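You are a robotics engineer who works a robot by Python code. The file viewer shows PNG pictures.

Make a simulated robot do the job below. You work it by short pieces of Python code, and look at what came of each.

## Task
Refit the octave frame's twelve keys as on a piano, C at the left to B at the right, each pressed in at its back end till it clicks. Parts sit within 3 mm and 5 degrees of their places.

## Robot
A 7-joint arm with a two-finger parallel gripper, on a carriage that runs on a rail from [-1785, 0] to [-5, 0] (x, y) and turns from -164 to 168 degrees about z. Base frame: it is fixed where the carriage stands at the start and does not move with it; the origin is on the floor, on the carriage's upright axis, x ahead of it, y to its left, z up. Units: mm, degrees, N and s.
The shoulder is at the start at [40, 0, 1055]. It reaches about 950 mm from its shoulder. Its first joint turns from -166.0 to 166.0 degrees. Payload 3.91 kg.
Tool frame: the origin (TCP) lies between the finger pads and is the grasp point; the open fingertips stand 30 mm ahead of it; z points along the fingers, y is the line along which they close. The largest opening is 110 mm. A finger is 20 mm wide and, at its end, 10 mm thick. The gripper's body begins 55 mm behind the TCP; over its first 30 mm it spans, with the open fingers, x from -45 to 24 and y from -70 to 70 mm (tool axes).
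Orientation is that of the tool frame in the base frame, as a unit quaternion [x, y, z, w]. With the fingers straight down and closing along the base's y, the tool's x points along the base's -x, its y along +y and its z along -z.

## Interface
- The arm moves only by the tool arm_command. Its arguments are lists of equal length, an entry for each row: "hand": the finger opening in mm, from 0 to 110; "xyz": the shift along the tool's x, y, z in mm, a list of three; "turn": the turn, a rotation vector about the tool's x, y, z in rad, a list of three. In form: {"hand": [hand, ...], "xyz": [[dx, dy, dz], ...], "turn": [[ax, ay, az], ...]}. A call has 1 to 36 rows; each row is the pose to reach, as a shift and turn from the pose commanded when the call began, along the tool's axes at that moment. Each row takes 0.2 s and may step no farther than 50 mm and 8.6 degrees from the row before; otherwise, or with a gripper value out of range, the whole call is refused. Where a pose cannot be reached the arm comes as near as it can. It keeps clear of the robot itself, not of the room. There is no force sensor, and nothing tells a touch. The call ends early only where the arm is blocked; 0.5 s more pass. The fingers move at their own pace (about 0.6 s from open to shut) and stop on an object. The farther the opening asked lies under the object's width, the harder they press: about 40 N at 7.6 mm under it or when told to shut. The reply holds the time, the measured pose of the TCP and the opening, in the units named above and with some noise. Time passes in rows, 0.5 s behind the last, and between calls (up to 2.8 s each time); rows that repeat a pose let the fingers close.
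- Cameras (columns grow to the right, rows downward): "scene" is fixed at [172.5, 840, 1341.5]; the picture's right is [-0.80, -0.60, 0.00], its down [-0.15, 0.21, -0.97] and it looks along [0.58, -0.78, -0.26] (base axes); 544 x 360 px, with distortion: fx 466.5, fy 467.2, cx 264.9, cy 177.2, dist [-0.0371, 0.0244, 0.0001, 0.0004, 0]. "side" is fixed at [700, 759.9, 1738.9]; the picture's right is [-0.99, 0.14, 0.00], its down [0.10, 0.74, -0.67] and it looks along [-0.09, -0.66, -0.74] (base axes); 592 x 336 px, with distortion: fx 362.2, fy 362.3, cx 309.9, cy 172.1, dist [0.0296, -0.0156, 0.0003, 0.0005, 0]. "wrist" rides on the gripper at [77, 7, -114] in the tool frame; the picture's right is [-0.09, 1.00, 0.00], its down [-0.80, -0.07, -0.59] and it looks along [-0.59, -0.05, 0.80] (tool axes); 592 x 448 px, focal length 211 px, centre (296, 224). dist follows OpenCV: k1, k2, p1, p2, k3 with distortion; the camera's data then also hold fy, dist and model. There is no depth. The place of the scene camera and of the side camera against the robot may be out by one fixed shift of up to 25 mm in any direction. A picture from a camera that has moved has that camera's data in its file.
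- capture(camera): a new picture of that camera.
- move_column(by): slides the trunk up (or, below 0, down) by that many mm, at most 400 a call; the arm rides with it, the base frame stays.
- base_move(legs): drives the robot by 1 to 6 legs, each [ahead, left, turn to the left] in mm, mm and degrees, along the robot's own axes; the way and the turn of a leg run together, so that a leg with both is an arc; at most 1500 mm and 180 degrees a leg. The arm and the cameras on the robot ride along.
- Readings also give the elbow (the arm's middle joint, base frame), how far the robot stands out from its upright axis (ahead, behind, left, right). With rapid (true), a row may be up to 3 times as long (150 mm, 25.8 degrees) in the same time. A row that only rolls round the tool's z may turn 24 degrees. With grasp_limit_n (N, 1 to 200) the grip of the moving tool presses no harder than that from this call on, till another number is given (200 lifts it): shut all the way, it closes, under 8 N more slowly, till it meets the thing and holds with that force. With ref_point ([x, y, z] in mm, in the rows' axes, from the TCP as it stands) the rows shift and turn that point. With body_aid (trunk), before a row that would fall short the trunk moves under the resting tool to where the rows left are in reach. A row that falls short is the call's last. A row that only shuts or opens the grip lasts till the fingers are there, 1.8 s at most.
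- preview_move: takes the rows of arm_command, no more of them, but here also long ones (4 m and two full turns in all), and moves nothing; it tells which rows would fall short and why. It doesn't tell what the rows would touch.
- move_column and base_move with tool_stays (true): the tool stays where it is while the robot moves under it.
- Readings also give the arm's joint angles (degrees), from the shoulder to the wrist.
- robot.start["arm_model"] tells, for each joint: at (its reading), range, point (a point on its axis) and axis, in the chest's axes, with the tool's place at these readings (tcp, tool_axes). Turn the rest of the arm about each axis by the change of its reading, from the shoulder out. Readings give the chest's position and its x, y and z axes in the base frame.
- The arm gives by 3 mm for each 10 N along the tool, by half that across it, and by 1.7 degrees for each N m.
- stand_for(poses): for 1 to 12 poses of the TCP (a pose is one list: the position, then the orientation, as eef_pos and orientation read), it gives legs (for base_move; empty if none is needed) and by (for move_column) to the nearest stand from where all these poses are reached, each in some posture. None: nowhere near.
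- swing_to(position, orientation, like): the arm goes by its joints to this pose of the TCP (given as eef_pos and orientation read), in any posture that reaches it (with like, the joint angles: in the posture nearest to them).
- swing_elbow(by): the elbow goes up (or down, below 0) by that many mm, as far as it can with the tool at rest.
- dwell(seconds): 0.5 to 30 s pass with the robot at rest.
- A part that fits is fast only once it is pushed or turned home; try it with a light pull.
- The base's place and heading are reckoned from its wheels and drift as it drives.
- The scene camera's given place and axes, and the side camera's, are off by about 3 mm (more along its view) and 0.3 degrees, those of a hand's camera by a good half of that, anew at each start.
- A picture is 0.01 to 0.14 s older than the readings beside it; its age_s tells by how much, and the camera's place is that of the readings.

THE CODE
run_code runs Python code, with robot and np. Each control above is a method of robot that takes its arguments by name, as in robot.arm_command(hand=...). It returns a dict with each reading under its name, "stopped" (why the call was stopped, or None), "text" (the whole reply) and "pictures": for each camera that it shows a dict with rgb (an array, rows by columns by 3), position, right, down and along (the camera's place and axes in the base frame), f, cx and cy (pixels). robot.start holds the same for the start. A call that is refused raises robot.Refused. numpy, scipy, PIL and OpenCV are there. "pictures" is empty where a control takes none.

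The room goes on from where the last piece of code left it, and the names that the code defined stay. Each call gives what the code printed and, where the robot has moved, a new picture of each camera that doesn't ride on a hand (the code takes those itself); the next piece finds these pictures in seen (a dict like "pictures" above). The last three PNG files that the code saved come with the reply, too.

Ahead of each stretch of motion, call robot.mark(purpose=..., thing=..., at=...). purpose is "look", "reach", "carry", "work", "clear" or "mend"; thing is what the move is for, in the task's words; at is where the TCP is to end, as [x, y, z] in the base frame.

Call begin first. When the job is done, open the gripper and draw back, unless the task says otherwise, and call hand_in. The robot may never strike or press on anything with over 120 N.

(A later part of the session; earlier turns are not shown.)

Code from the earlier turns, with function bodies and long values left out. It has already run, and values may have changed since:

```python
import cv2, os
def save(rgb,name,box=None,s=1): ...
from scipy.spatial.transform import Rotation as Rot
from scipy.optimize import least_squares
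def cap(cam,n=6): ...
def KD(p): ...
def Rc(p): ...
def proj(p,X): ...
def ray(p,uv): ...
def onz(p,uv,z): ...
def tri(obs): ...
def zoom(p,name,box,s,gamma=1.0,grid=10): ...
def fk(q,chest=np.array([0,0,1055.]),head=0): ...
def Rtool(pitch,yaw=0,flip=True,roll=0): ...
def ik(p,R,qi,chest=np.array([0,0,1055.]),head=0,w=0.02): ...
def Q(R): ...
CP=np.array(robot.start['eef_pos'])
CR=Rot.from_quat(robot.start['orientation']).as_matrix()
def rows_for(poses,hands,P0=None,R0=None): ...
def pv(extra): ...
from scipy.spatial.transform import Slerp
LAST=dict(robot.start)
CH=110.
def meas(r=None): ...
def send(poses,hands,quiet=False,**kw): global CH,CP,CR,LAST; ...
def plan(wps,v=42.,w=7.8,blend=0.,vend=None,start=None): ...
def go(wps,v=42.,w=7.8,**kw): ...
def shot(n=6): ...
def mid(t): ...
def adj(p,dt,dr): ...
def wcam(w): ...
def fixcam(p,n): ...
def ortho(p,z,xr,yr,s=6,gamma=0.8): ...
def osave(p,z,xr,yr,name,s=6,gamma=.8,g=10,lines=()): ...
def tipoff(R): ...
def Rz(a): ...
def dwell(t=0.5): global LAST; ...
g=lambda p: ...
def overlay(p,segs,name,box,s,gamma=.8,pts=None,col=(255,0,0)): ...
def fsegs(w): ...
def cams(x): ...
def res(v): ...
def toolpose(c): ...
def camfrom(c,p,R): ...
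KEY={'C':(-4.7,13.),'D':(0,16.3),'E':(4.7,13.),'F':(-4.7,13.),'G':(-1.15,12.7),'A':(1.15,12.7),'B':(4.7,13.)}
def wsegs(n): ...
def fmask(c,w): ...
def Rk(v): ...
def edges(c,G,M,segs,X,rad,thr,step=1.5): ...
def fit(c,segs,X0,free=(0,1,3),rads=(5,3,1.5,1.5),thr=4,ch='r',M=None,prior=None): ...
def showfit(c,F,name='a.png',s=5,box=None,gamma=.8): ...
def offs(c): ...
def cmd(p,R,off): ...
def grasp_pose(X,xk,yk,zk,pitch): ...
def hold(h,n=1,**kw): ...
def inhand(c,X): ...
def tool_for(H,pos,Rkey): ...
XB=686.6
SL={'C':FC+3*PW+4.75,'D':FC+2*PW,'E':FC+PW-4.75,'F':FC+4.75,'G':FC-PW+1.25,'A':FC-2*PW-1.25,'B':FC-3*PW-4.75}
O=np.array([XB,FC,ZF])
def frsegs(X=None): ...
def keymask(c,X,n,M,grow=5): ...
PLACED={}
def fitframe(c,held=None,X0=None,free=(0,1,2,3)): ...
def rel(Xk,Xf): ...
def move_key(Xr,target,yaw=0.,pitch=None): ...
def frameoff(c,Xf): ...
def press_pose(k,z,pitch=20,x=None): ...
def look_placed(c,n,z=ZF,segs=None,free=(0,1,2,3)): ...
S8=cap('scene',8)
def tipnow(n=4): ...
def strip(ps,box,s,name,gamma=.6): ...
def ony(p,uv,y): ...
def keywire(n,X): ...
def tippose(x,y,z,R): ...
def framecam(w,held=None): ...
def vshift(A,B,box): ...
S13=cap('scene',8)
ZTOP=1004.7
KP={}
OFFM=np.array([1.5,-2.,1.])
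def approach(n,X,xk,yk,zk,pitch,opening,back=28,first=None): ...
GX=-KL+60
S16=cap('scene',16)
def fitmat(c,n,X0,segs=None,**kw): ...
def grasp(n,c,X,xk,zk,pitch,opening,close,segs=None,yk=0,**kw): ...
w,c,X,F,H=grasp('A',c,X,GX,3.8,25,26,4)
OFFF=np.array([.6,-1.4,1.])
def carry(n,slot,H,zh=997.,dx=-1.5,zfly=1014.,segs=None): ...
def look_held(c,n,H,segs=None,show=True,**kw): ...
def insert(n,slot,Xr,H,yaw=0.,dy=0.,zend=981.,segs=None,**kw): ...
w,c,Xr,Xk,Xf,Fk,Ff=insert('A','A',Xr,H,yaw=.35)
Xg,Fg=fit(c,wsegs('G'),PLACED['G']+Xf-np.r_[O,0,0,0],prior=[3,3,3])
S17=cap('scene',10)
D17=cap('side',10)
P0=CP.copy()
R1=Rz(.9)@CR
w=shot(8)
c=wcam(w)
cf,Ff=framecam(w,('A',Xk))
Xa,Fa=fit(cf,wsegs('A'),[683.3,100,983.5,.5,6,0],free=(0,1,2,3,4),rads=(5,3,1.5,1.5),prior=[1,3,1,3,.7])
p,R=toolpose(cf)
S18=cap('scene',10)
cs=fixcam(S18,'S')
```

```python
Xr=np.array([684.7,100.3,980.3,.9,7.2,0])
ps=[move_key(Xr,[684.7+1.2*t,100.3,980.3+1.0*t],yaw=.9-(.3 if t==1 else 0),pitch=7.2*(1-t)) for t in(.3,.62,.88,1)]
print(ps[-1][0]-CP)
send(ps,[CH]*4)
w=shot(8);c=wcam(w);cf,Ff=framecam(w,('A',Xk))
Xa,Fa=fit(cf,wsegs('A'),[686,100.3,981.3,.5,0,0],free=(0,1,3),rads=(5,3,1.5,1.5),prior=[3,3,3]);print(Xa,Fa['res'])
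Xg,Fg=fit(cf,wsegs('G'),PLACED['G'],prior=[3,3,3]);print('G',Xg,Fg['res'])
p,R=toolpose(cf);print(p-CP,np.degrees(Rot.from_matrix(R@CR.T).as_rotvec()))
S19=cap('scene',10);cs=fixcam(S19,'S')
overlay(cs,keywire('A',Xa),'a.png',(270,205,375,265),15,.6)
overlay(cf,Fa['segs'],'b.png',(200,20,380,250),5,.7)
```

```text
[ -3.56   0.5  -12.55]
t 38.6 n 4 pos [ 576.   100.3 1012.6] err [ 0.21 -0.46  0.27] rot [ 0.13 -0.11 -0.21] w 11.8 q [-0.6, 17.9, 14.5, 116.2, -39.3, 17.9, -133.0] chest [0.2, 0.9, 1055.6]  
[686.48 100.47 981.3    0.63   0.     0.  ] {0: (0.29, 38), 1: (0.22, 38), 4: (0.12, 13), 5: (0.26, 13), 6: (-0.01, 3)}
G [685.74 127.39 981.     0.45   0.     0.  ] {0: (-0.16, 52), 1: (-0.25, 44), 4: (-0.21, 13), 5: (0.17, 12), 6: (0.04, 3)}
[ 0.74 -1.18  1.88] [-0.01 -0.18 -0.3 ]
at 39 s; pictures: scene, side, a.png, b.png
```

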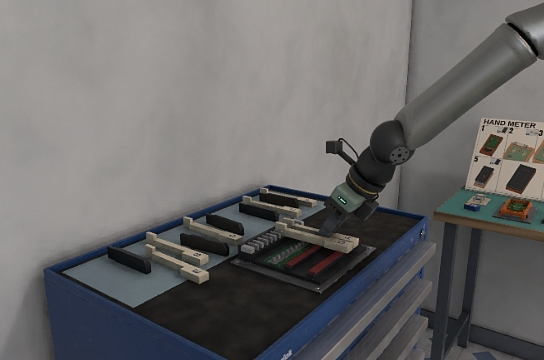

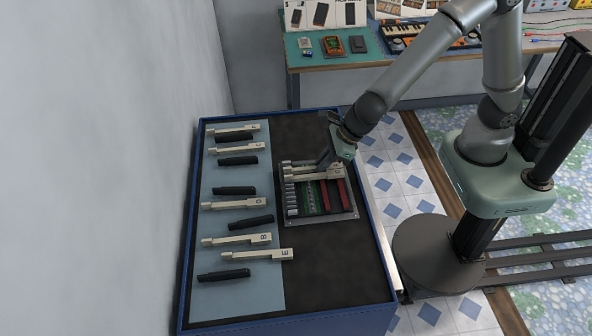

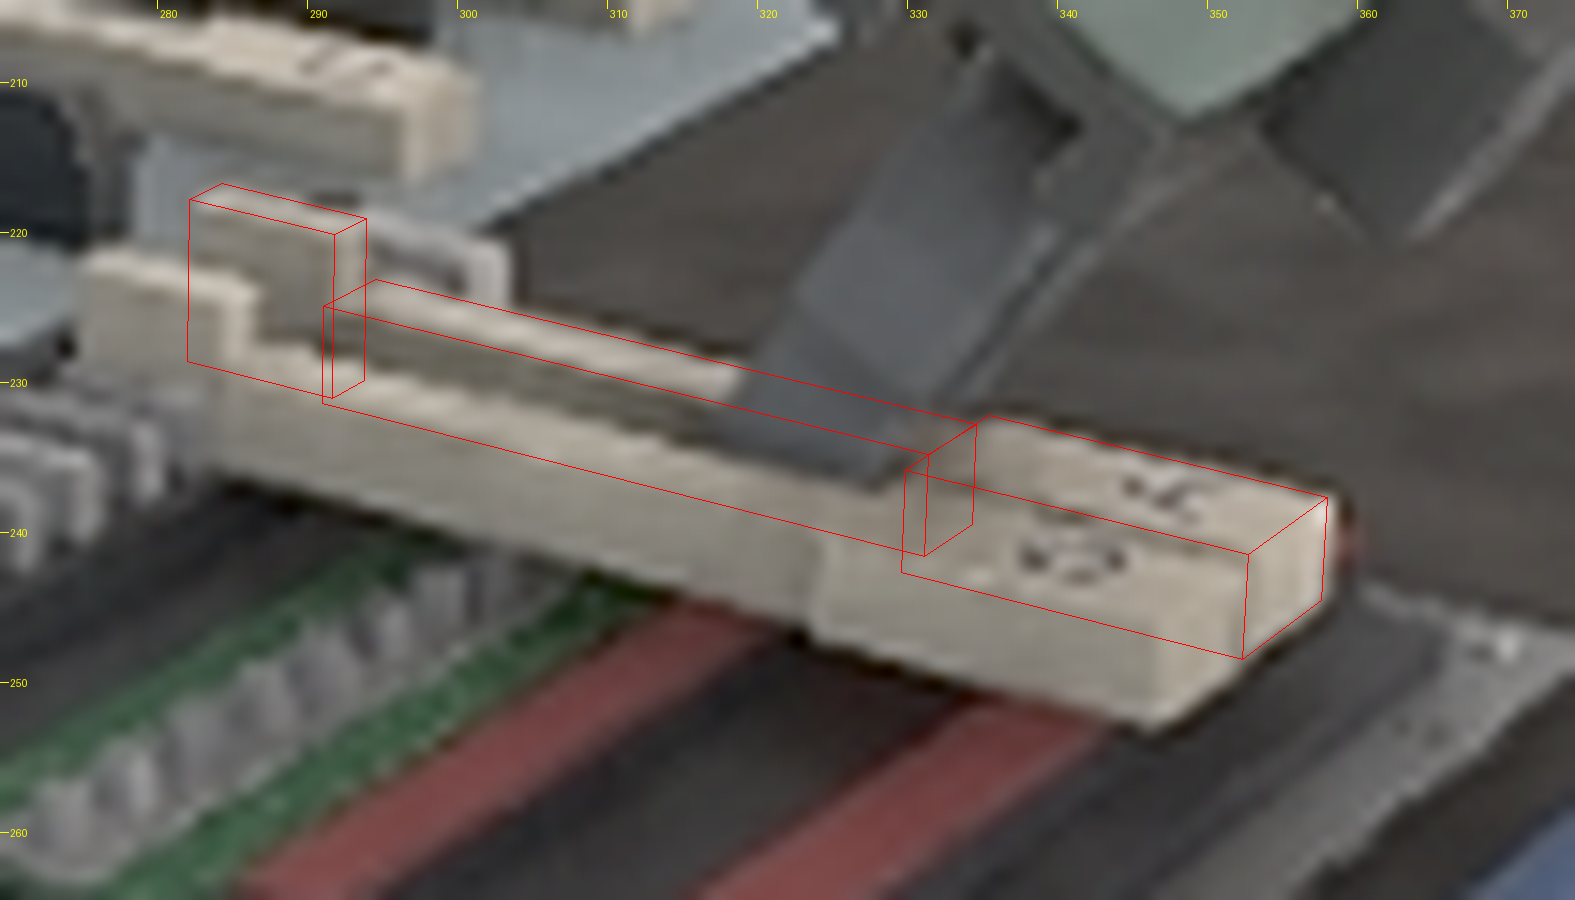

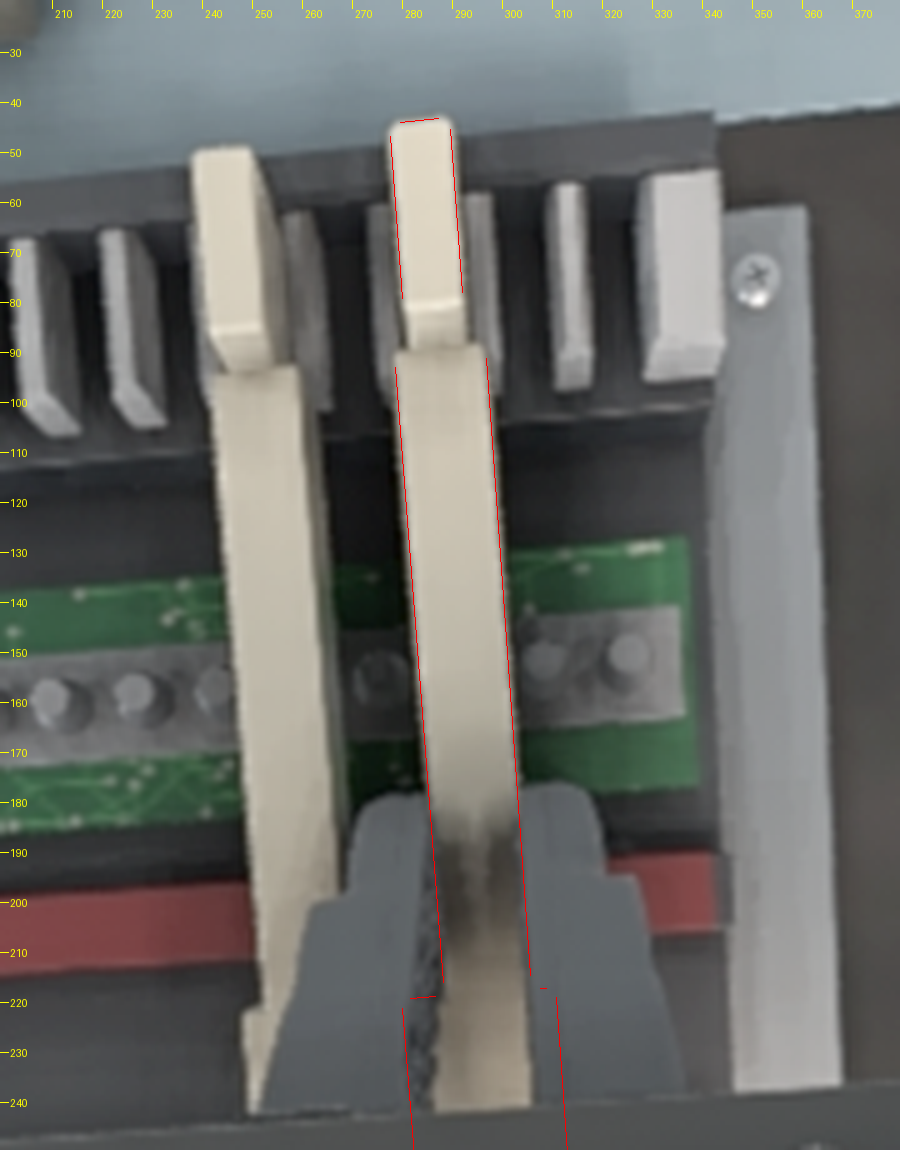

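```python
PLACED['A']=np.array([XB-.4,SL['A'],981,0,0,0])
FO=(np.array([1.3,-1.2,1.2]),None);R25=Rtool(25)
def to_back(slot,openw,z,hand,R=R25,x=XB-13,dy=0,rise=24):
    Pp,_=tippose(x,SL[slot]+dy,z,R)
    mid=CP+(Pp-CP)*.3;mid[2]=Pp[2]+5;mid[1]=CP[1]
    sl=Slerp([0,1],Rot.from_matrix([CR,R]))
    p1,h1=plan([(CP+[0,0,rise*.7],CR,openw),(mid,sl(.3).as_matrix(),openw),(Pp+[-10,0,4],R,hand),(Pp,R,hand)],v=30,start=(CP,CR,openw))
    return [(CP,CR)]+p1,[openw]+h1
p1,h1=to_back('G',16.5,ZTOP+7,15,x=XB-16)
y=SL['G'];x=XB-16
robot.mark(purpose='mend',thing='key G',at=[float(v) for v in tippose(x,y,ZTOP-6.5,R25)[0]])
p1+=[tippose(x,y,ZTOP-1,R25),tippose(x,y,ZTOP-6.5,R25),tippose(x,y,ZTOP-6.5,R25)];h1+=[15,15,0]
send(p1,h1,grasp_limit_n=200)
w=shot(4);zoom(w,'b.png',(200,140,380,250),7,.6)
P0=CP.copy()
if 6<LAST['width']<8.5:
    send([(P0+[0,0,z],R25) for z in(5,10.5,10.5,5,0)],[0]*5)
S20=cap('scene',10);zoom(S20,'a.png',(265,200,375,265),14,.6)
```

```text
t 41.2 n 9 pos [ 667.   128.6 1031. ] err [1.32 0.2  2.58] rot [ 0.14 -0.18 -0.09] w 6.7 q [2.8, 32.0, 22.8, 90.0, -29.4, 38.5, -145.9] chest [0.2, 1.0, 1055.6]  
t 42.7 n 5 pos [ 667.   128.7 1031. ] err [1.32 0.3  2.58] rot [ 0.05 -0.18 -0.22] w 6.7 q [2.8, 31.9, 22.8, 90.1, -29.6, 38.5, -145.6] chest [0.4, 1.0, 1055.6]
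at 43 s; pictures: scene, side, b.png, a.png
```

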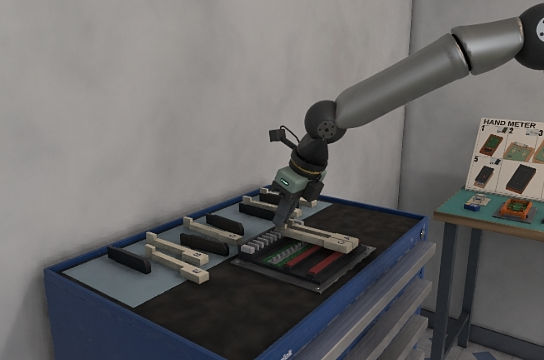

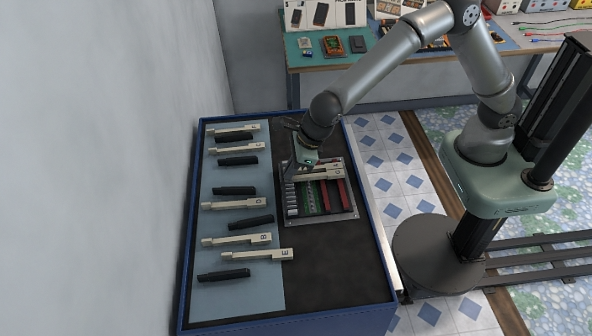

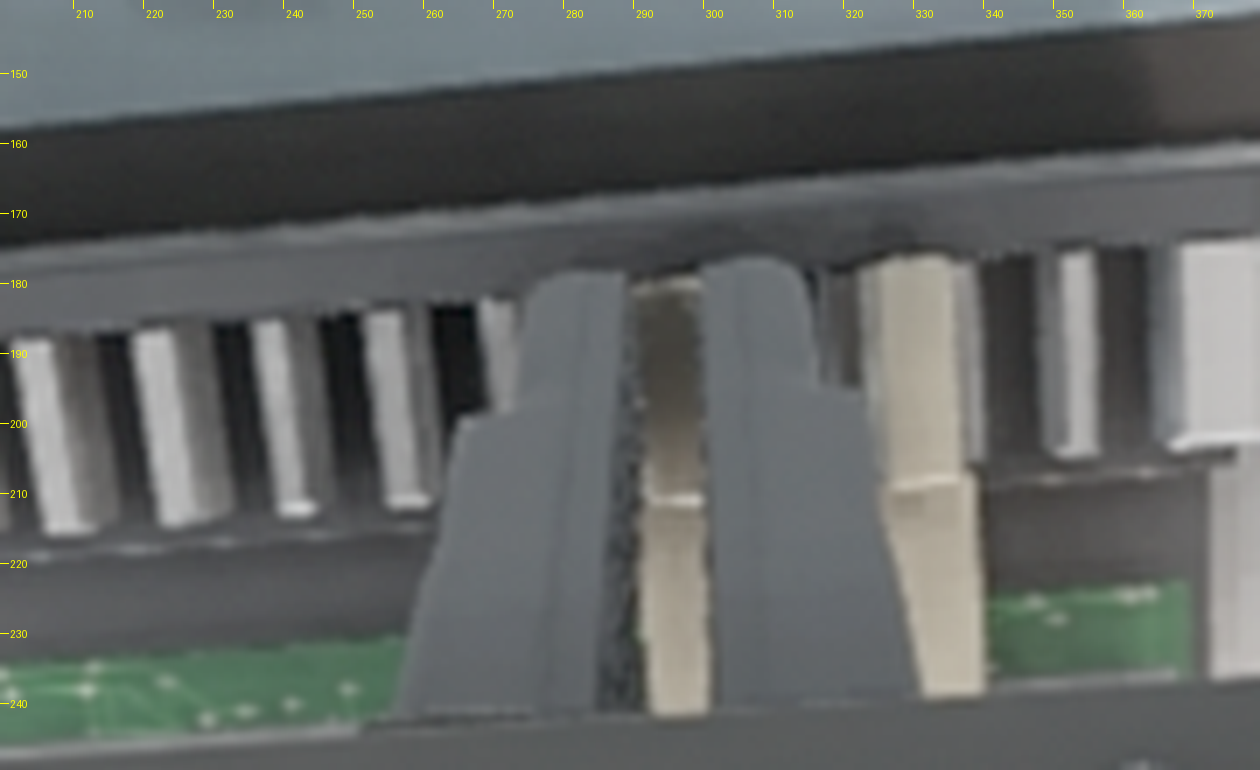

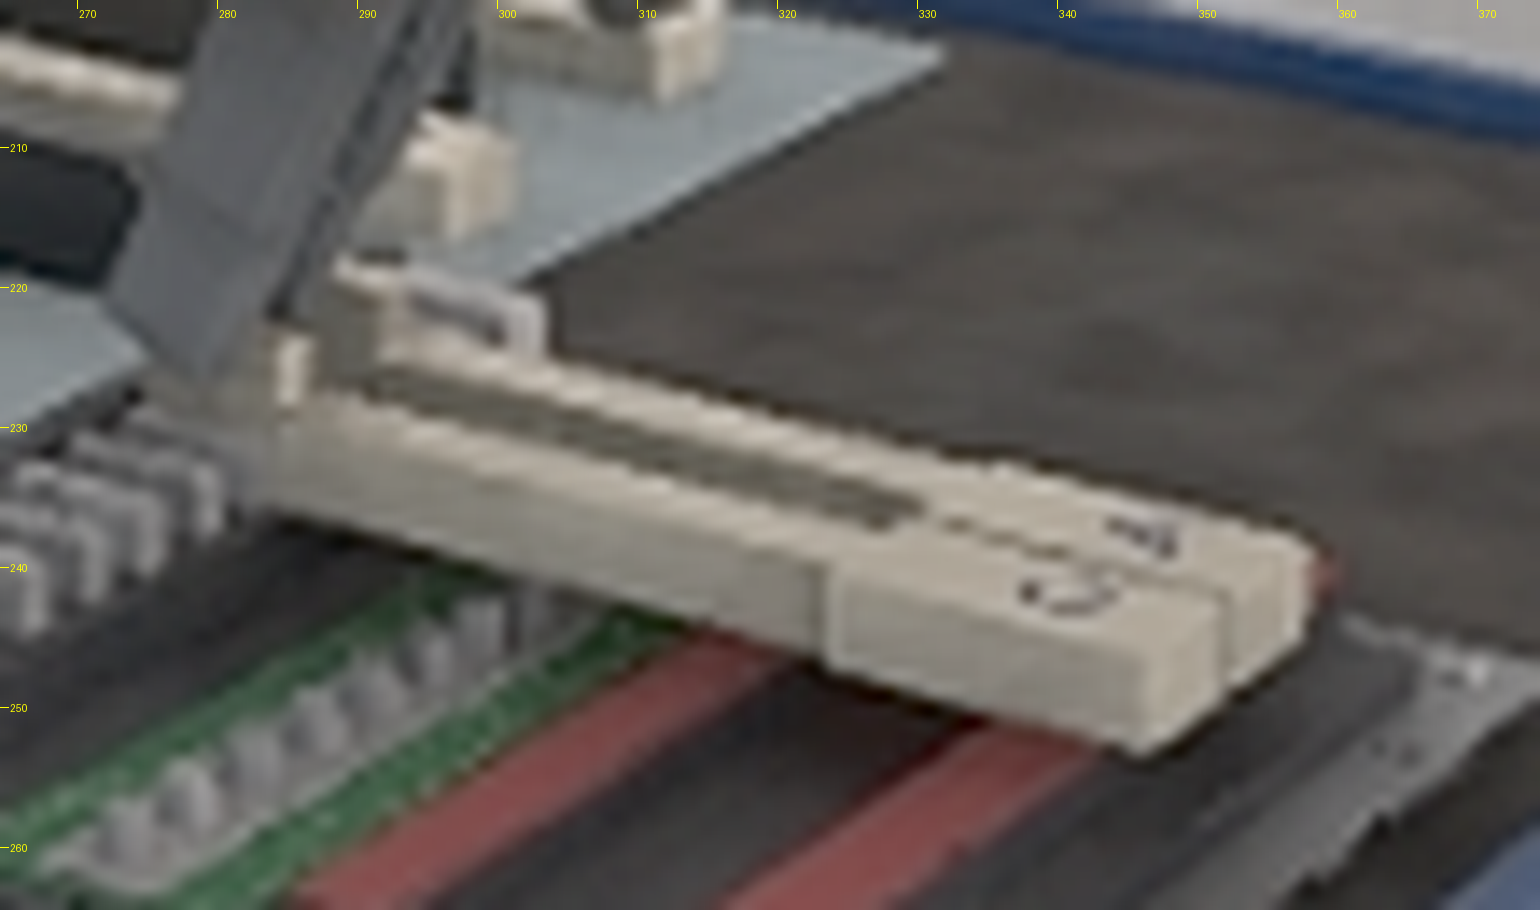

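```python
def press_rows(slot,R,x=XB-13,dy=0,ztop=ZTOP,deep=9):
    y=SL[slot]+dy
    return [tippose(x,y,ztop+z,R) for z in(0,-5,-deep,-deep,-3,4)]
def backshift(A,B,slot,black=False):
    cs=fixcam(A,'S');y=SL[slot]
    if black: P=[(x,y+d,1005.5) for x in(632,650) for d in(-5,5)]
    else: P=[(x,y+d,995) for x in(634,658) for d in(-6.5,6.5)]
    uv=proj(cs,P);lo=np.floor(uv.min(0)-[0,1.5]).astype(int);hi=np.ceil(uv.max(0)+[0,1.5]).astype(int)
    return round(float(vshift(A,B,(lo[0],lo[1],hi[0],hi[1]))),2)
R=R25;y=SL['G'];x=XB-13
robot.mark(purpose='work',thing='back ends of keys G and A',at=[float(v) for v in tippose(x,SL['A'],ZTOP,R)[0]])
p1=[(CP,R),tippose(x-1,y,ZTOP+1,R),tippose(x,y,ZTOP+5,R),tippose(x,y,ZTOP+5,R)]+press_rows('G',R)+[tippose(x,(y+SL['A'])/2,ZTOP+7,R),tippose(x,SL['A'],ZTOP+5,R)]+press_rows('A',R)
send(p1,[14,14,14,0]+[0]*(len(p1)-4))
S21=cap('scene',10)
print('G',backshift(S20,S21,'G'),vshift(S8,S21,(286,233,296,241)),'A',backshift(S20,S21,'A'),'ref G clicked',backshift(S8,S13,'G'))
strip([S20,S21],(265,205,365,260),8,'a.png')
```

```text
t 47.5 n 18 pos [ 669.   101.1 1040.1] err [ 0.32 -0.5   1.18] rot [ 0.02 -0.29 -0.11] w 0.0 q [6.7, 31.1, 24.3, 90.1, -28.2, 38.9, -149.4] chest [0.3, 0.9, 1055.5]  
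G 0.03 0.4291109701168676 A 0.32 ref G clicked 0.48
at 47 s; pictures: scene, side, a.png
```

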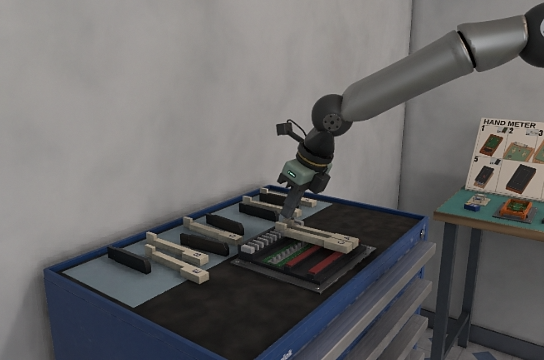

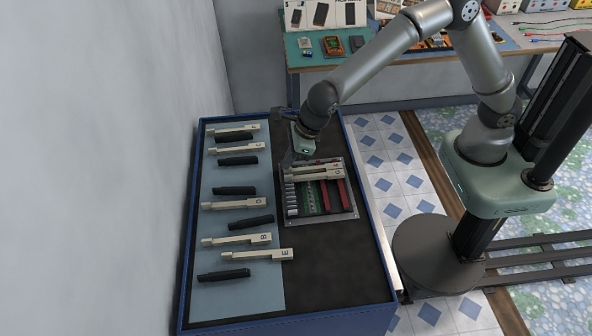

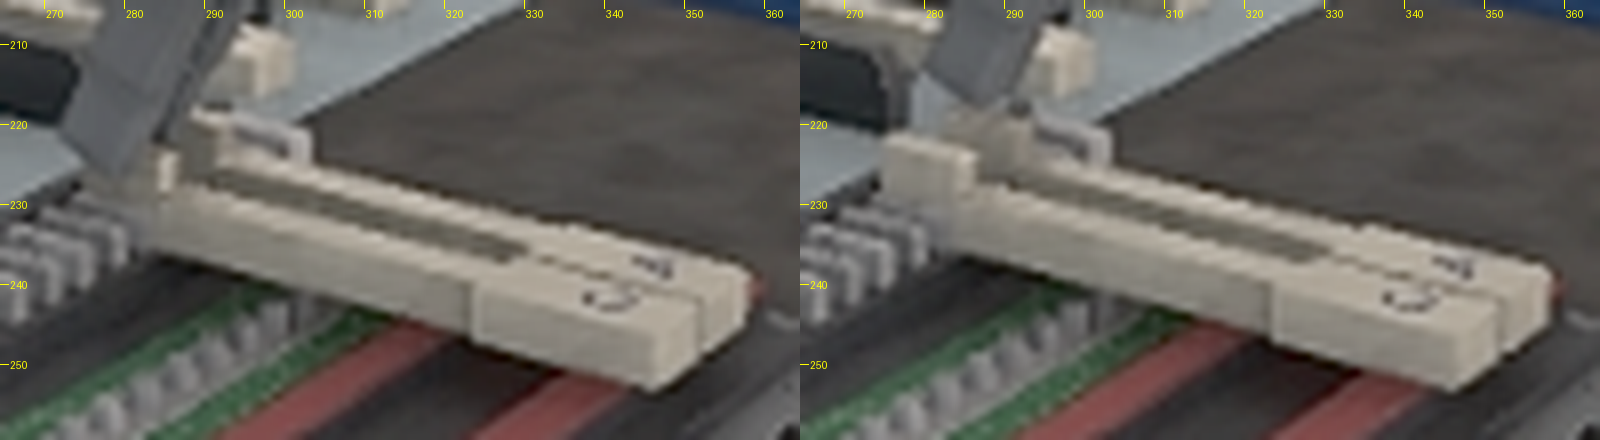

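```python
for nm,Sx in(('S16',S16),('S17',S17),('S18',S18),('S19',S19),('S20',S20),('S21',S21)):
    print(nm,[round(float(vshift(S8,Sx,b)),2) for b in((286,233,296,241),(298,236,308,245),(310,239,320,248),(330,246,345,256))])
def pull(slot,R,x=XB-16,dy=0,ztop=ZTOP,openw=14,depth=7,pre=None,amt=1.6,black=False):
    y=SL[slot]+dy
    robot.mark(purpose='work',thing='key '+slot+', light pull',at=[float(v) for v in tippose(x,y,ztop-depth,R)[0]])
    p=(pre if pre is not None else [(CP,CR)])+[tippose(x,y,ztop-1.5,R),tippose(x,y,ztop-depth,R),tippose(x,y,ztop-depth,R)]
    send(p,[openw]*(len(p)-1)+[0],grasp_limit_n=2)
    a=meas()[0];A=cap('scene',8)
    send([(CP+[0,0,amt],R)],[0]);b=meas()[0];B=cap('scene',8)
    print('PULL',slot,'hand rose',round(b[2]-a[2],2),'of',amt,'key shift px',backshift(A,B,slot,black))
    return A,B
A_,B_=pull('A',R25)
print('vs pressed',backshift(S21,B_,'A'))
```

```text
S16 [-0.06, -0.09, -0.17, -0.25]
S17 [0.42, 0.29, 0.15, -0.08]
S18 [0.39, 0.25, 0.01, -0.22]
S19 [0.39, 0.24, 0.01, -0.25]
S20 [0.38, 0.25, 0.15, -0.03]
S21 [0.43, 0.33, 0.2, 0.03]
t 49.4 n 4 pos [ 664.6  101.2 1028.2] err [-1.08 -0.4   0.28] rot [ 0.11 -0.18  0.02] w 7.4 q [6.5, 31.3, 23.9, 91.6, -28.9, 37.2, -148.6] chest [0.2, 1.0, 1055.6]  
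t 50.4 n 1 pos [ 664.8  101.2 1028.3] err [-0.88 -0.4  -1.22] rot [-0.02  0.04  0.11] w 7.6 q [6.7, 31.5, 24.1, 91.3, -28.7, 37.7, -149.1] chest [0.3, 1.1, 1055.6]  
PULL A hand rose 0.1 of 1.6 key shift px -0.01
vs pressed 0.0
at 50 s; pictures: scene, side
```

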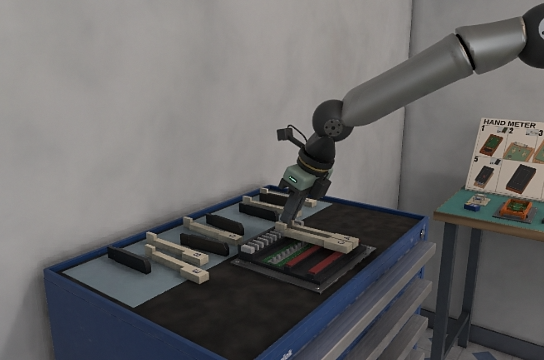

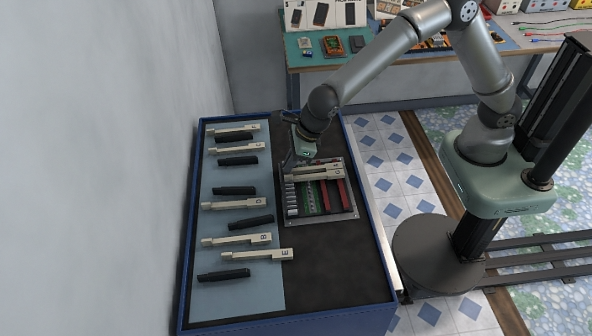

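```python
R=R25;x=XB-16
send([(CP-[0,0,1.8],R)],[0],quiet=True) if False else None
P0=CP-[0,0,1.8]
pre=[(P0,R),(P0,R),(P0,R),tippose(x,SL['A'],ZTOP+5,R),tippose(x,(SL['A']+SL['G'])/2,ZTOP+8,R),tippose(x,SL['G'],ZTOP+5,R)]
def pull(slot,R,x=XB-16,dy=0,ztop=ZTOP,openw=14,depth=7,pre=None,preh=None,amt=1.6,black=False):
    y=SL[slot]+dy
    robot.mark(purpose='work',thing='key '+slot+', light pull',at=[float(v) for v in tippose(x,y,ztop-depth,R)[0]])
    if pre is None: pre=[(CP,CR)];preh=[openw]
    p=pre+[tippose(x,y,ztop-1.5,R),tippose(x,y,ztop-depth,R),tippose(x,y,ztop-depth,R)]
    send(p,preh+[openw,openw,0],grasp_limit_n=2)
    a=meas()[0];A=cap('scene',8)
    send([(CP+[0,0,amt],R)],[0],quiet=True);b=meas()[0];B=cap('scene',8)
    print('PULL',slot,'hand rose',round(b[2]-a[2],2),'of',amt,'key shift px',backshift(A,B,slot,black),'w',LAST['width'])
    return A,B
A_,B_=pull('G',R25,pre=pre,preh=[0,0,14,14,14,14])
print('vs pressed G',backshift(S21,B_,'G'),vshift(S8,B_,(286,233,296,241)),'A',backshift(S21,B_,'A'))
```

```text
t 53.7 n 9 pos [ 665.7  127.4 1028.8] err [ 0.02 -1.    0.88] rot [ 0.05 -0.07 -0.22] w 7.0 q [3.2, 32.2, 23.4, 89.9, -30.0, 38.9, -145.4] chest [0.2, 1.0, 1055.6]  
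PULL G hand rose 0.0 of 1.6 key shift px -0.0 w 7.0
vs pressed G 0.05 0.4364880832468832 A -0.04
at 54 s; pictures: scene, side
```

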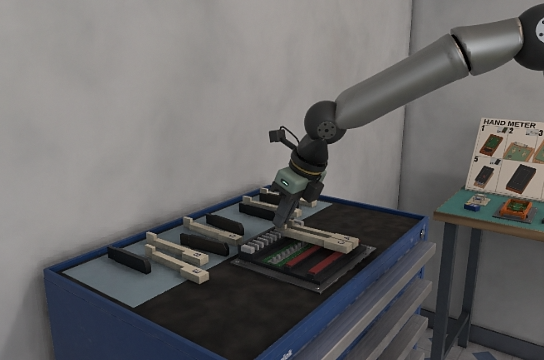

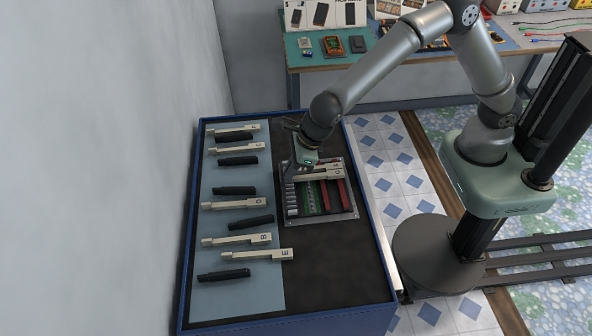

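```python
def approach(n,X,xk,yk,zk,pitch,opening,back=28,ease=1.8,h0=14,rise=17):
    Pg,Rg=grasp_pose(X,xk,yk,zk,pitch);Pg=Pg-OFFM;Ph=Pg-back*Rg[:,2]
    P0=CP-[0,0,ease]
    up=P0+[0,0,rise];d=Ph-up;d[2]=0;L=np.linalg.norm(d)
    via=Ph-d/L*min(35,L*.35);via[2]=max(Ph[2]+16,1040)
    Rm=Slerp([0,1],Rot.from_matrix([CR,Rg]))(.8).as_matrix()
    p1,h1=plan([(up+d/L*3,CR,h0),(via,Rm,opening),(Ph,Rg,opening)],v=36,start=(P0+[0,0,9],CR,h0))
    if ease: p1=[(P0,CR),(P0,CR),(P0,CR),(P0+[0,0,9],CR)]+p1;h1=[CH,CH,h0,h0]+h1
    t=robot.preview_move(**rows_for(p1+[(Pg,Rg)],h1+[opening]))['text']
    if 'every row' not in t: print(t);return None
    robot.mark(purpose='reach',thing=n,at=[float(v) for v in Pg])
    send(p1,h1);return shot(6)
w=approach('key B',KP['B'],GX,0,3.8,28,26);c=wcam(w)
X,F=fitmat(c,'B',KP['B']);print(offs(c)[0]);showfit(c,F)
Sx=cap('scene',8);print('G',backshift(S21,Sx,'G'),vshift(S8,Sx,(286,233,296,241)),'A',backshift(S21,Sx,'A'))
```

```text
t 57.0 n 11 pos [ 772.2  285.4 1020.3] err [-1.1  -0.1   2.09] rot [-0.06 -0.02 -0.25] w 25.3 q [-16.4, 57.9, 21.1, 44.5, -35.1, 56.9, -142.1] chest [-0.0, 0.8, 1055.6]  
B [892.56 282.95 965.05   0.07   0.     0.  ] {0: (0.12, 58), 1: (0.02, 58), 2: (-0.6, 6), 3: (0.04, 19), 4: (-0.04, 13), 5: (0.22, 13), 6: (0.03, 3)}
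[-0.62 -1.43  2.29]
G -0.05 0.4296053050395314 A -0.03
at 57 s; pictures: scene, side, a.png
```

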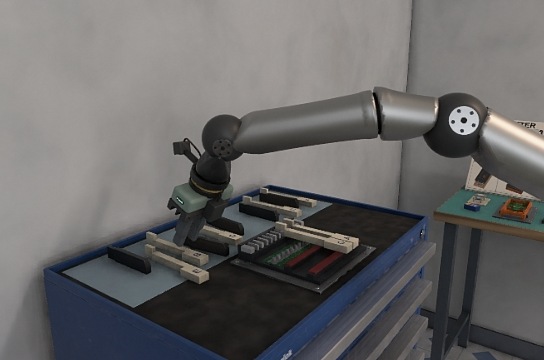

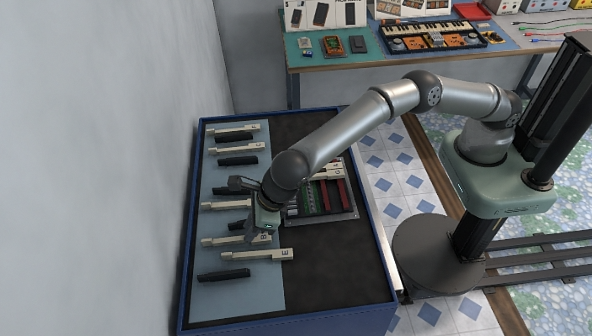

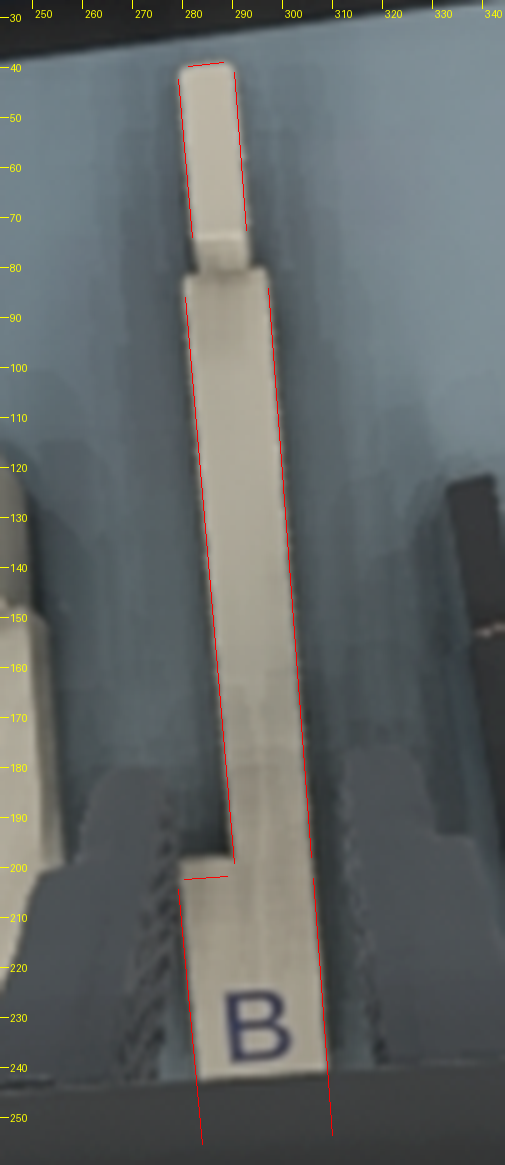

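```python
def fmask(c,w,grow=3):
    p,R=toolpose(c);m=np.zeros(c['rgb'].shape[:2],np.uint8)
    for sg in(1,-1):
        for (t,z0,z1) in((10,30,0),(16.5,7,-55)):
            C=np.array([[x,sg*(w/2+y),z] for x in(-10,10) for y in(0,t) for z in(z0,z1)])
            cv2.fillConvexPoly(m,cv2.convexHull(proj(c,p+C@R.T).round().astype(np.int32)),1)
    m=cv2.dilate(m,np.ones((grow,grow),np.uint8))
    cv2.fillConvexPoly(m,np.array([[112,295],[145,246],[445,226],[483,272],[591,447],[0,447]]),1)
    return m
def fit(c,segs,X0,free=(0,1,3),rads=(5,3,1.5,1.5),thr=4,ch='r',M=None,prior=None,bias=False,Xp=None):
    rgb=c['rgb'].astype(float);G=rgb[...,0] if ch=='r' else rgb.mean(2)
    if M is None:M=fmask(c,c['w'])
    X=np.array(X0,float);free=list(free);Xp=X.copy() if Xp is None else np.array(Xp,float);b=0.
    for rad in rads:
        sg=segs(X,c) if callable(segs) and segs is not frsegs else segs
        E=edges(c,G,M,sg,X,rad,thr)
        L=np.array([e[0] for e in E]);U=np.array([e[1] for e in E]);N=np.array([e[2] for e in E]);I=np.array([e[3] for e in E])
        cnt=np.bincount(I)[I];wt=np.sqrt(np.clip(12./cnt,.35,4)) if bias else np.ones(len(I))
        def f(v):
            Y=X.copy();Y[free]=v[:-1];r=(((U-proj(c,L@Rk(Y[3:6]).T+Y[:3]))*N).sum(1)-v[-1])*wt
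            r=np.r_[r,v[-1]*(.3 if bias else 100)]
            return r if prior is None else np.r_[r,(v[:-1]-Xp[free])/np.array(prior)*1.0]
        n=len(I)
        def rho(z):
            t=1+z/.16;o=np.vstack([2*.16*(np.sqrt(t)-1),t**-.5,-.5*t**-1.5/.16]);o[0,n:]=z[n:];o[1,n:]=1;o[2,n:]=0;return o
        s=least_squares(f,np.r_[X[free],b],loss=rho);X[free]=s.x[:-1];b=s.x[-1]
    r=s.fun[:len(I)]/wt
    return X,dict(U=U,bias=round(b,2),res={int(i):(round(float(np.median(r[I==i])),2),int((I==i).sum())) for i in np.unique(I)},segs=[(Rk(X[3:6])@a+X[:3],Rk(X[3:6])@b_+X[:3]) for a,b_,_,_ in sg])
ZMC=958.3
def fitmat(c,n,X0,segs=None,**kw):
    X0=np.array(X0,float);X0[2]=ZMC+offs(c)[0][2]
    X,F=fit(c,segs or wsegs(n),X0,prior=[8,8,5],bias=True,**kw)
    X,F=fit(c,segs or wsegs(n),X,free=(0,1,2,3),rads=(1.5,1.5),prior=[8,8,.6,5],bias=True,**{k:v for k,v in kw.items() if k!='rads'})
    print(n,X,'z prior',round(X0[2],1),F['bias'],F['res']);return X,F
X,F=fitmat(c,'B',KP['B']);showfit(c,F,'b.png')
assert abs(X[0]-896)<3 and abs(X[1]-283)<3
w,c,X,F,H=grasp('B',c,X,GX,3.8,28,26,4)
showfit(c,F)
```

```text
B [895.46 283.1  960.39   0.08   0.     0.  ] z prior 960.6 0.22 {0: (0.17, 58), 1: (-0.02, 58), 2: (-0.27, 11), 3: (-0.06, 21), 4: (-0.07, 13), 5: (0.1, 13), 6: (-0.01, 3), 7: (0.17, 3)}
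lateral fix [ 0.72 -1.18  0.38]
t 58.5 n 5 pos [787.3 282.4 994.8] err [-0.22 -1.97  1.72] rot [-0.02 -0.11 -0.06] w 12.2 q [-16.4, 62.1, 21.1, 40.0, -35.2, 56.5, -144.0] chest [0.2, 0.9, 1055.6]  
B [896.04 281.28 961.31  -0.01   0.     0.  ] z prior 961.3 0.32 {0: (0.04, 38), 1: (-0.05, 38), 4: (-0.05, 13), 5: (0.07, 13), 6: (0.01, 3)}
tip in key frame [-101.87    0.29    3.6 ]
at 59 s; pictures: scene, side, b.png, a.png
```

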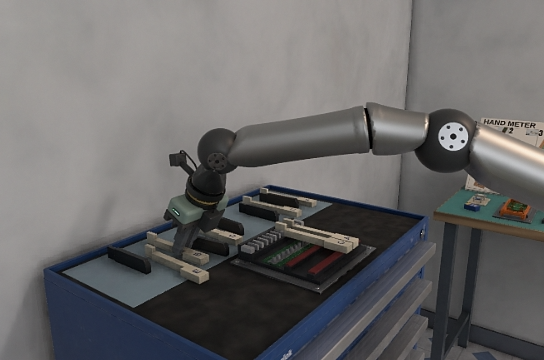

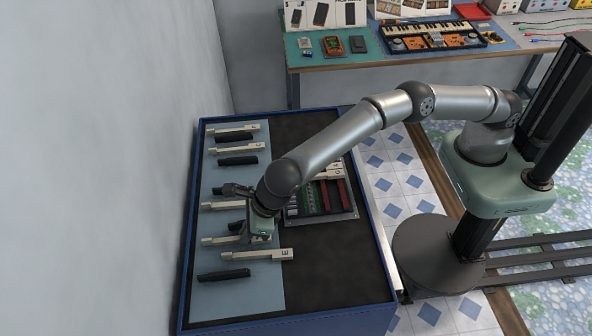

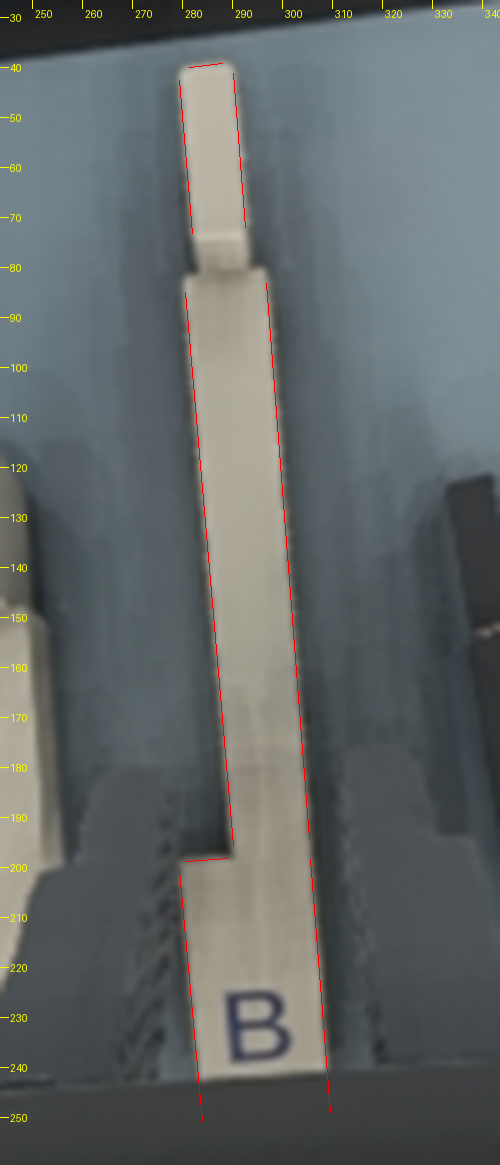

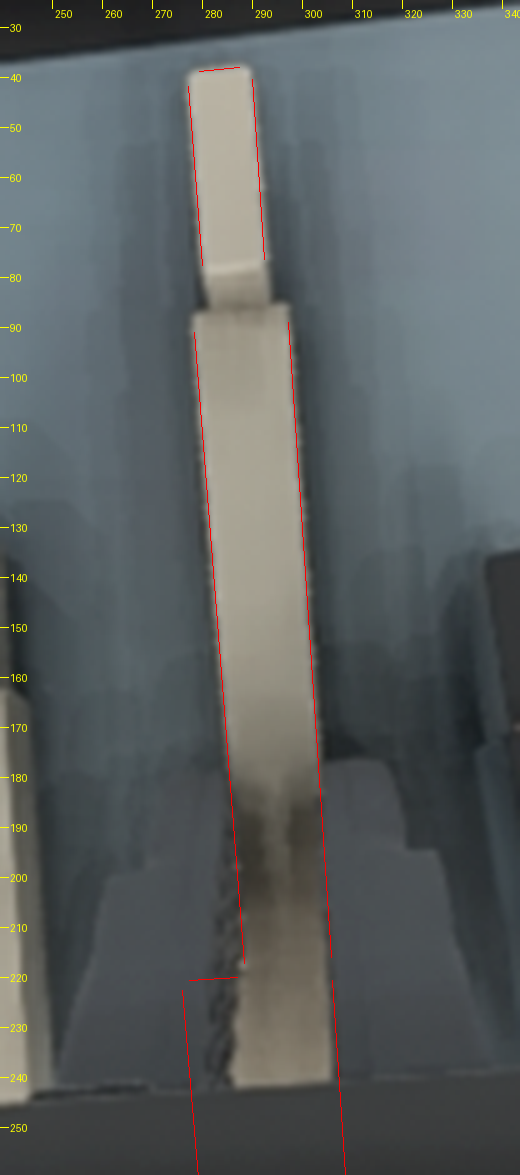

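```python
def carry(n,slot,H,zh=997.,dx=-1.5,dy=0.,yaw=0.,zfly=1014.,pitch=0.):
    Pt,Rt=tool_for(H,[XB+dx,SL[slot]+dy,zh],Rk([yaw,pitch,0]));Pt=Pt-OFFF
    robot.mark(purpose='carry',thing='key '+n,at=[float(v) for v in Pt-[0,0,zh-981]])
    zf=Pt[2]+zfly-zh;d=Pt-CP;d[2]=0;L=np.linalg.norm(d);u=d/L
    a=CP+[0,0,18];b=CP+u*12;b[2]=CP[2]+40;b2=CP+u*45;b2[2]=zf;e=Pt-u*30;e[2]=zf;f=Pt-u*4;f[2]=Pt[2]+.6*(zf-Pt[2])
    sl=Slerp([0,1],Rot.from_matrix([CR,Rt]))
    p1,h1=plan([(a,CR,CH),(b,CR,CH),(b2,sl(.2).as_matrix(),CH),(e,Rt,CH)],v=34)
    p1=p1[:-1]+[(e,Rt),(f,Rt),(Pt,Rt)];h1=[CH]*len(p1)
    t=robot.preview_move(**rows_for(p1,h1))['text']
    if 'every row' not in t: print(t);return None
    send(p1,h1);return shot(8)
def look_held(c,n,H,segs=None,show=True,**kw):
    p,R=toolpose(c);Xp=np.r_[p+R@H[0],Rot.from_matrix(R@H[1]).as_euler('ZYX',degrees=True)]
    Xk,Fk=fit(c,segs or wsegs(n),Xp,free=(0,1,3),rads=(3,1.5,1.5),prior=[5,5,5],bias=True,**kw);Xf,Ff=fitframe(c,(n,Xk))
    fo=frameoff(c,Xf)
    print('moved in hand',Xk-Xp,'frame',Xf-np.r_[O,0,0,0],'off',fo[0],np.degrees(Rot.from_matrix(fo[1]).as_rotvec()));print(' key res',Fk['bias'],Fk['res'])
    Xr=rel(Xk,Xf);print(' rel',Xr)
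    if show: overlay(c,Ff['segs'][:13]+Fk['segs'],'a.png',(130,0,460,250),5,.7)
    return Xr,Xk,Xf,Fk,Ff
def placed_pose(c,Xf,k,held=None):
    M=fmask(c,c['w'])
    if held:M=keymask(c,held[1],held[0],M)
    Xg,Fg=fit(c,wsegs(k),PLACED[k]+Xf-np.r_[O,0,0,0],prior=[5,5,5],bias=True,M=M,rads=(2.5,1.5,1.5));r=rel(Xg,Xf);print(k,r,Fg['res']);return r
w=carry('B','B',H,dy=-1.,yaw=.7);c=wcam(w)
Xr,Xk,Xf,Fk,Ff=look_held(c,'B',H);print(SL['B'])
for k in 'AG': placed_pose(c,Xf,k,('B',Xk))
```

```text
t 61.4 n 12 pos [ 577.6   73.2 1032.5] err [0.26 0.11 1.72] rot [-0.13  0.06 -0.21] w 12.2 q [10.9, 17.4, 23.6, 112.6, -26.9, 25.8, -149.1] chest [0.4, -1.1, 1054.4]  
moved in hand [-0.12  0.05  0.   -0.02  0.    0.  ] frame [-1.25  0.39 -0.36  0.25  0.    0.  ] off [ 0.01 -0.86  1.67] [-0.08  0.03 -0.36]
 key res 0.5 {0: (0.1, 38), 1: (0.02, 38), 4: (-0.1, 13), 5: (0.07, 13), 6: (-0.01, 3)}
 rel [684.39  72.56 997.62   0.32   0.03  -0.08]
73.7
A [686.02 100.69 981.     0.56   0.     0.  ] {0: (0.08, 50), 1: (-0.12, 43), 2: (-0.22, 2), 4: (-0.02, 13), 5: (0.15, 13), 6: (-0.05, 3)}
G [686.11 126.96 981.    -0.17   0.     0.  ] {0: (0.0, 58), 1: (-0.2, 58), 2: (-0.05, 11), 3: (0.21, 4), 4: (-0.0, 13), 5: (0.15, 13), 6: (-0.07, 3), 7: (0.24, 2), 8: (-0.08, 2)}
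at 61 s; pictures: scene, side, a.png
```

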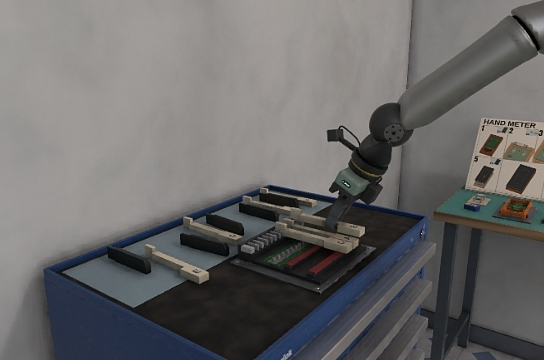

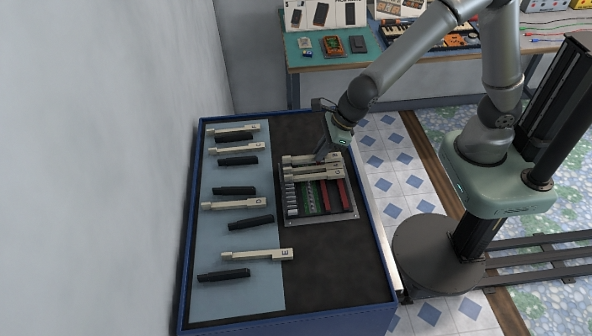

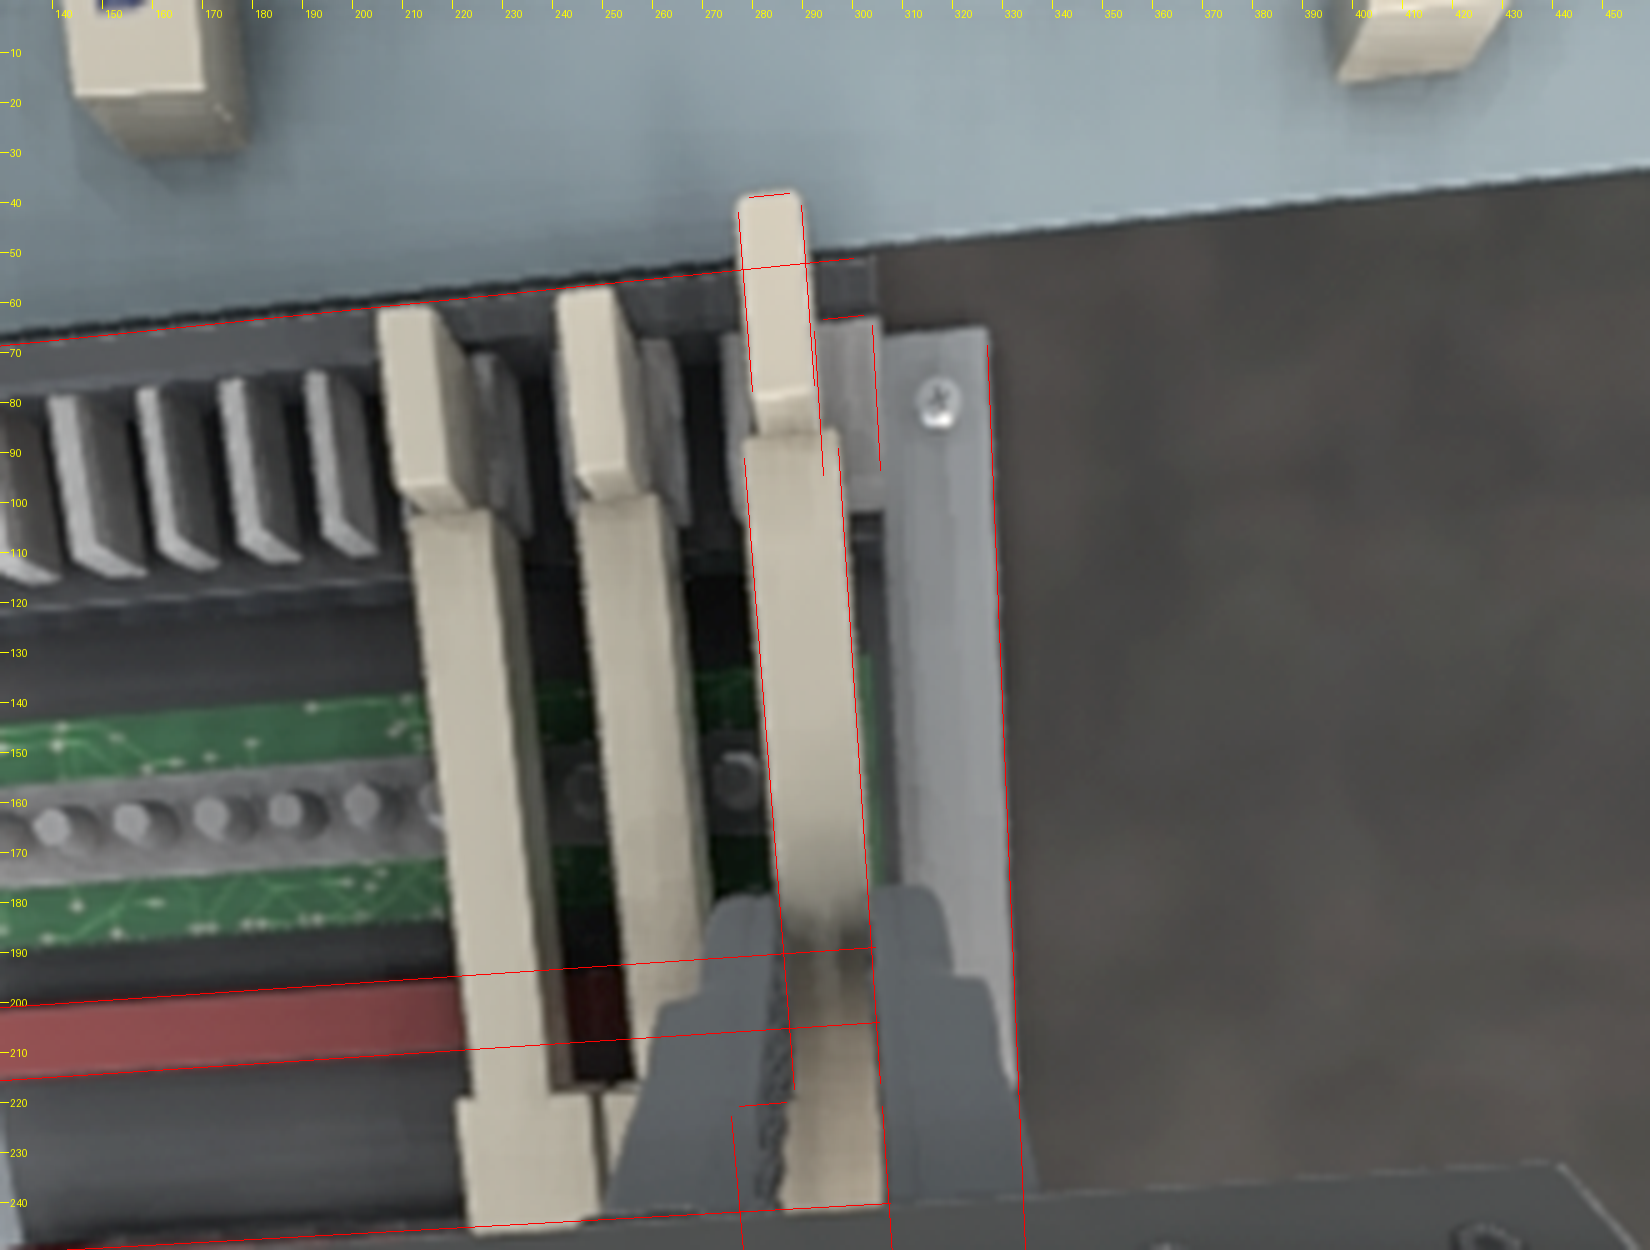

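```python
def insert(n,slot,Xr,H,side=0,yaw=0.,y=None,zend=981.,segs=None,zwin=992.2,**kw):
    """side=+1: keep the head to +y of its neighbour while it enters"""
    y=SL[slot] if y is None else y
    ps=[move_key(Xr,[XB-1.4,y+side*.8,Xr[2]-1.5],yaw-side*.35),move_key(Xr,[XB-1.4,y+side*.8,zwin],yaw-side*.35),
        move_key(Xr,[XB-1.3,y,zwin-.3],yaw-side*.15),move_key(Xr,[XB-1.1,y,zend+5],yaw-side*.1),move_key(Xr,[XB-.5,y,zend],yaw)]
    print('fix',ps[0][0]-CP)
    send(ps,[CH]*len(ps))
    w=shot(6);c=wcam(w);return (w,c)+look_held(c,n,H,segs,**kw)
w,c,Xr,Xk,Xf,Fk,Ff=insert('B','B',Xr,H,side=-1,yaw=.4,y=73.8)
for k in 'AG': placed_pose(c,Xf,k,('B',Xk))
```

```text
fix [ 0.81 -0.37 -1.5 ]
t 62.8 n 5 pos [ 578.    73.7 1015.7] err [-1.05 -0.47  1.54] rot [-0.24 -0.16 -0.32] w 12.2 q [8.9, 18.8, 21.6, 113.4, -29.6, 23.6, -146.3] chest [0.1, -1.2, 1054.4]  
moved in hand [0.17 0.14 0.   0.07 0.   0.  ] frame [-0.31  0.21 -0.08  0.37  0.    0.  ] off [-1.16 -0.42  2.55] [-0.28 -0.11 -0.57]
 key res 0.49 {0: (0.09, 38), 1: (0.04, 38), 4: (-0.15, 13), 5: (-0.07, 13), 6: (-0.05, 3)}
 rel [685.29  73.82 982.13   0.28  -0.11  -0.28]
A [685.36 100.81 981.     0.54   0.     0.  ] {0: (0.07, 53), 1: (-0.15, 44), 2: (-0.21, 3), 4: (0.02, 12), 5: (0.22, 13), 6: (-0.09, 3), 7: (0.46, 1)}
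G [685.53 127.02 981.    -0.25   0.     0.  ] {0: (0.01, 58), 1: (-0.17, 58), 2: (-0.1, 8), 3: (0.05, 8), 4: (0.07, 13), 5: (0.17, 13), 6: (-0.18, 3), 7: (0.95, 2), 8: (0.17, 2)}
at 63 s; pictures: scene, side, a.png
```

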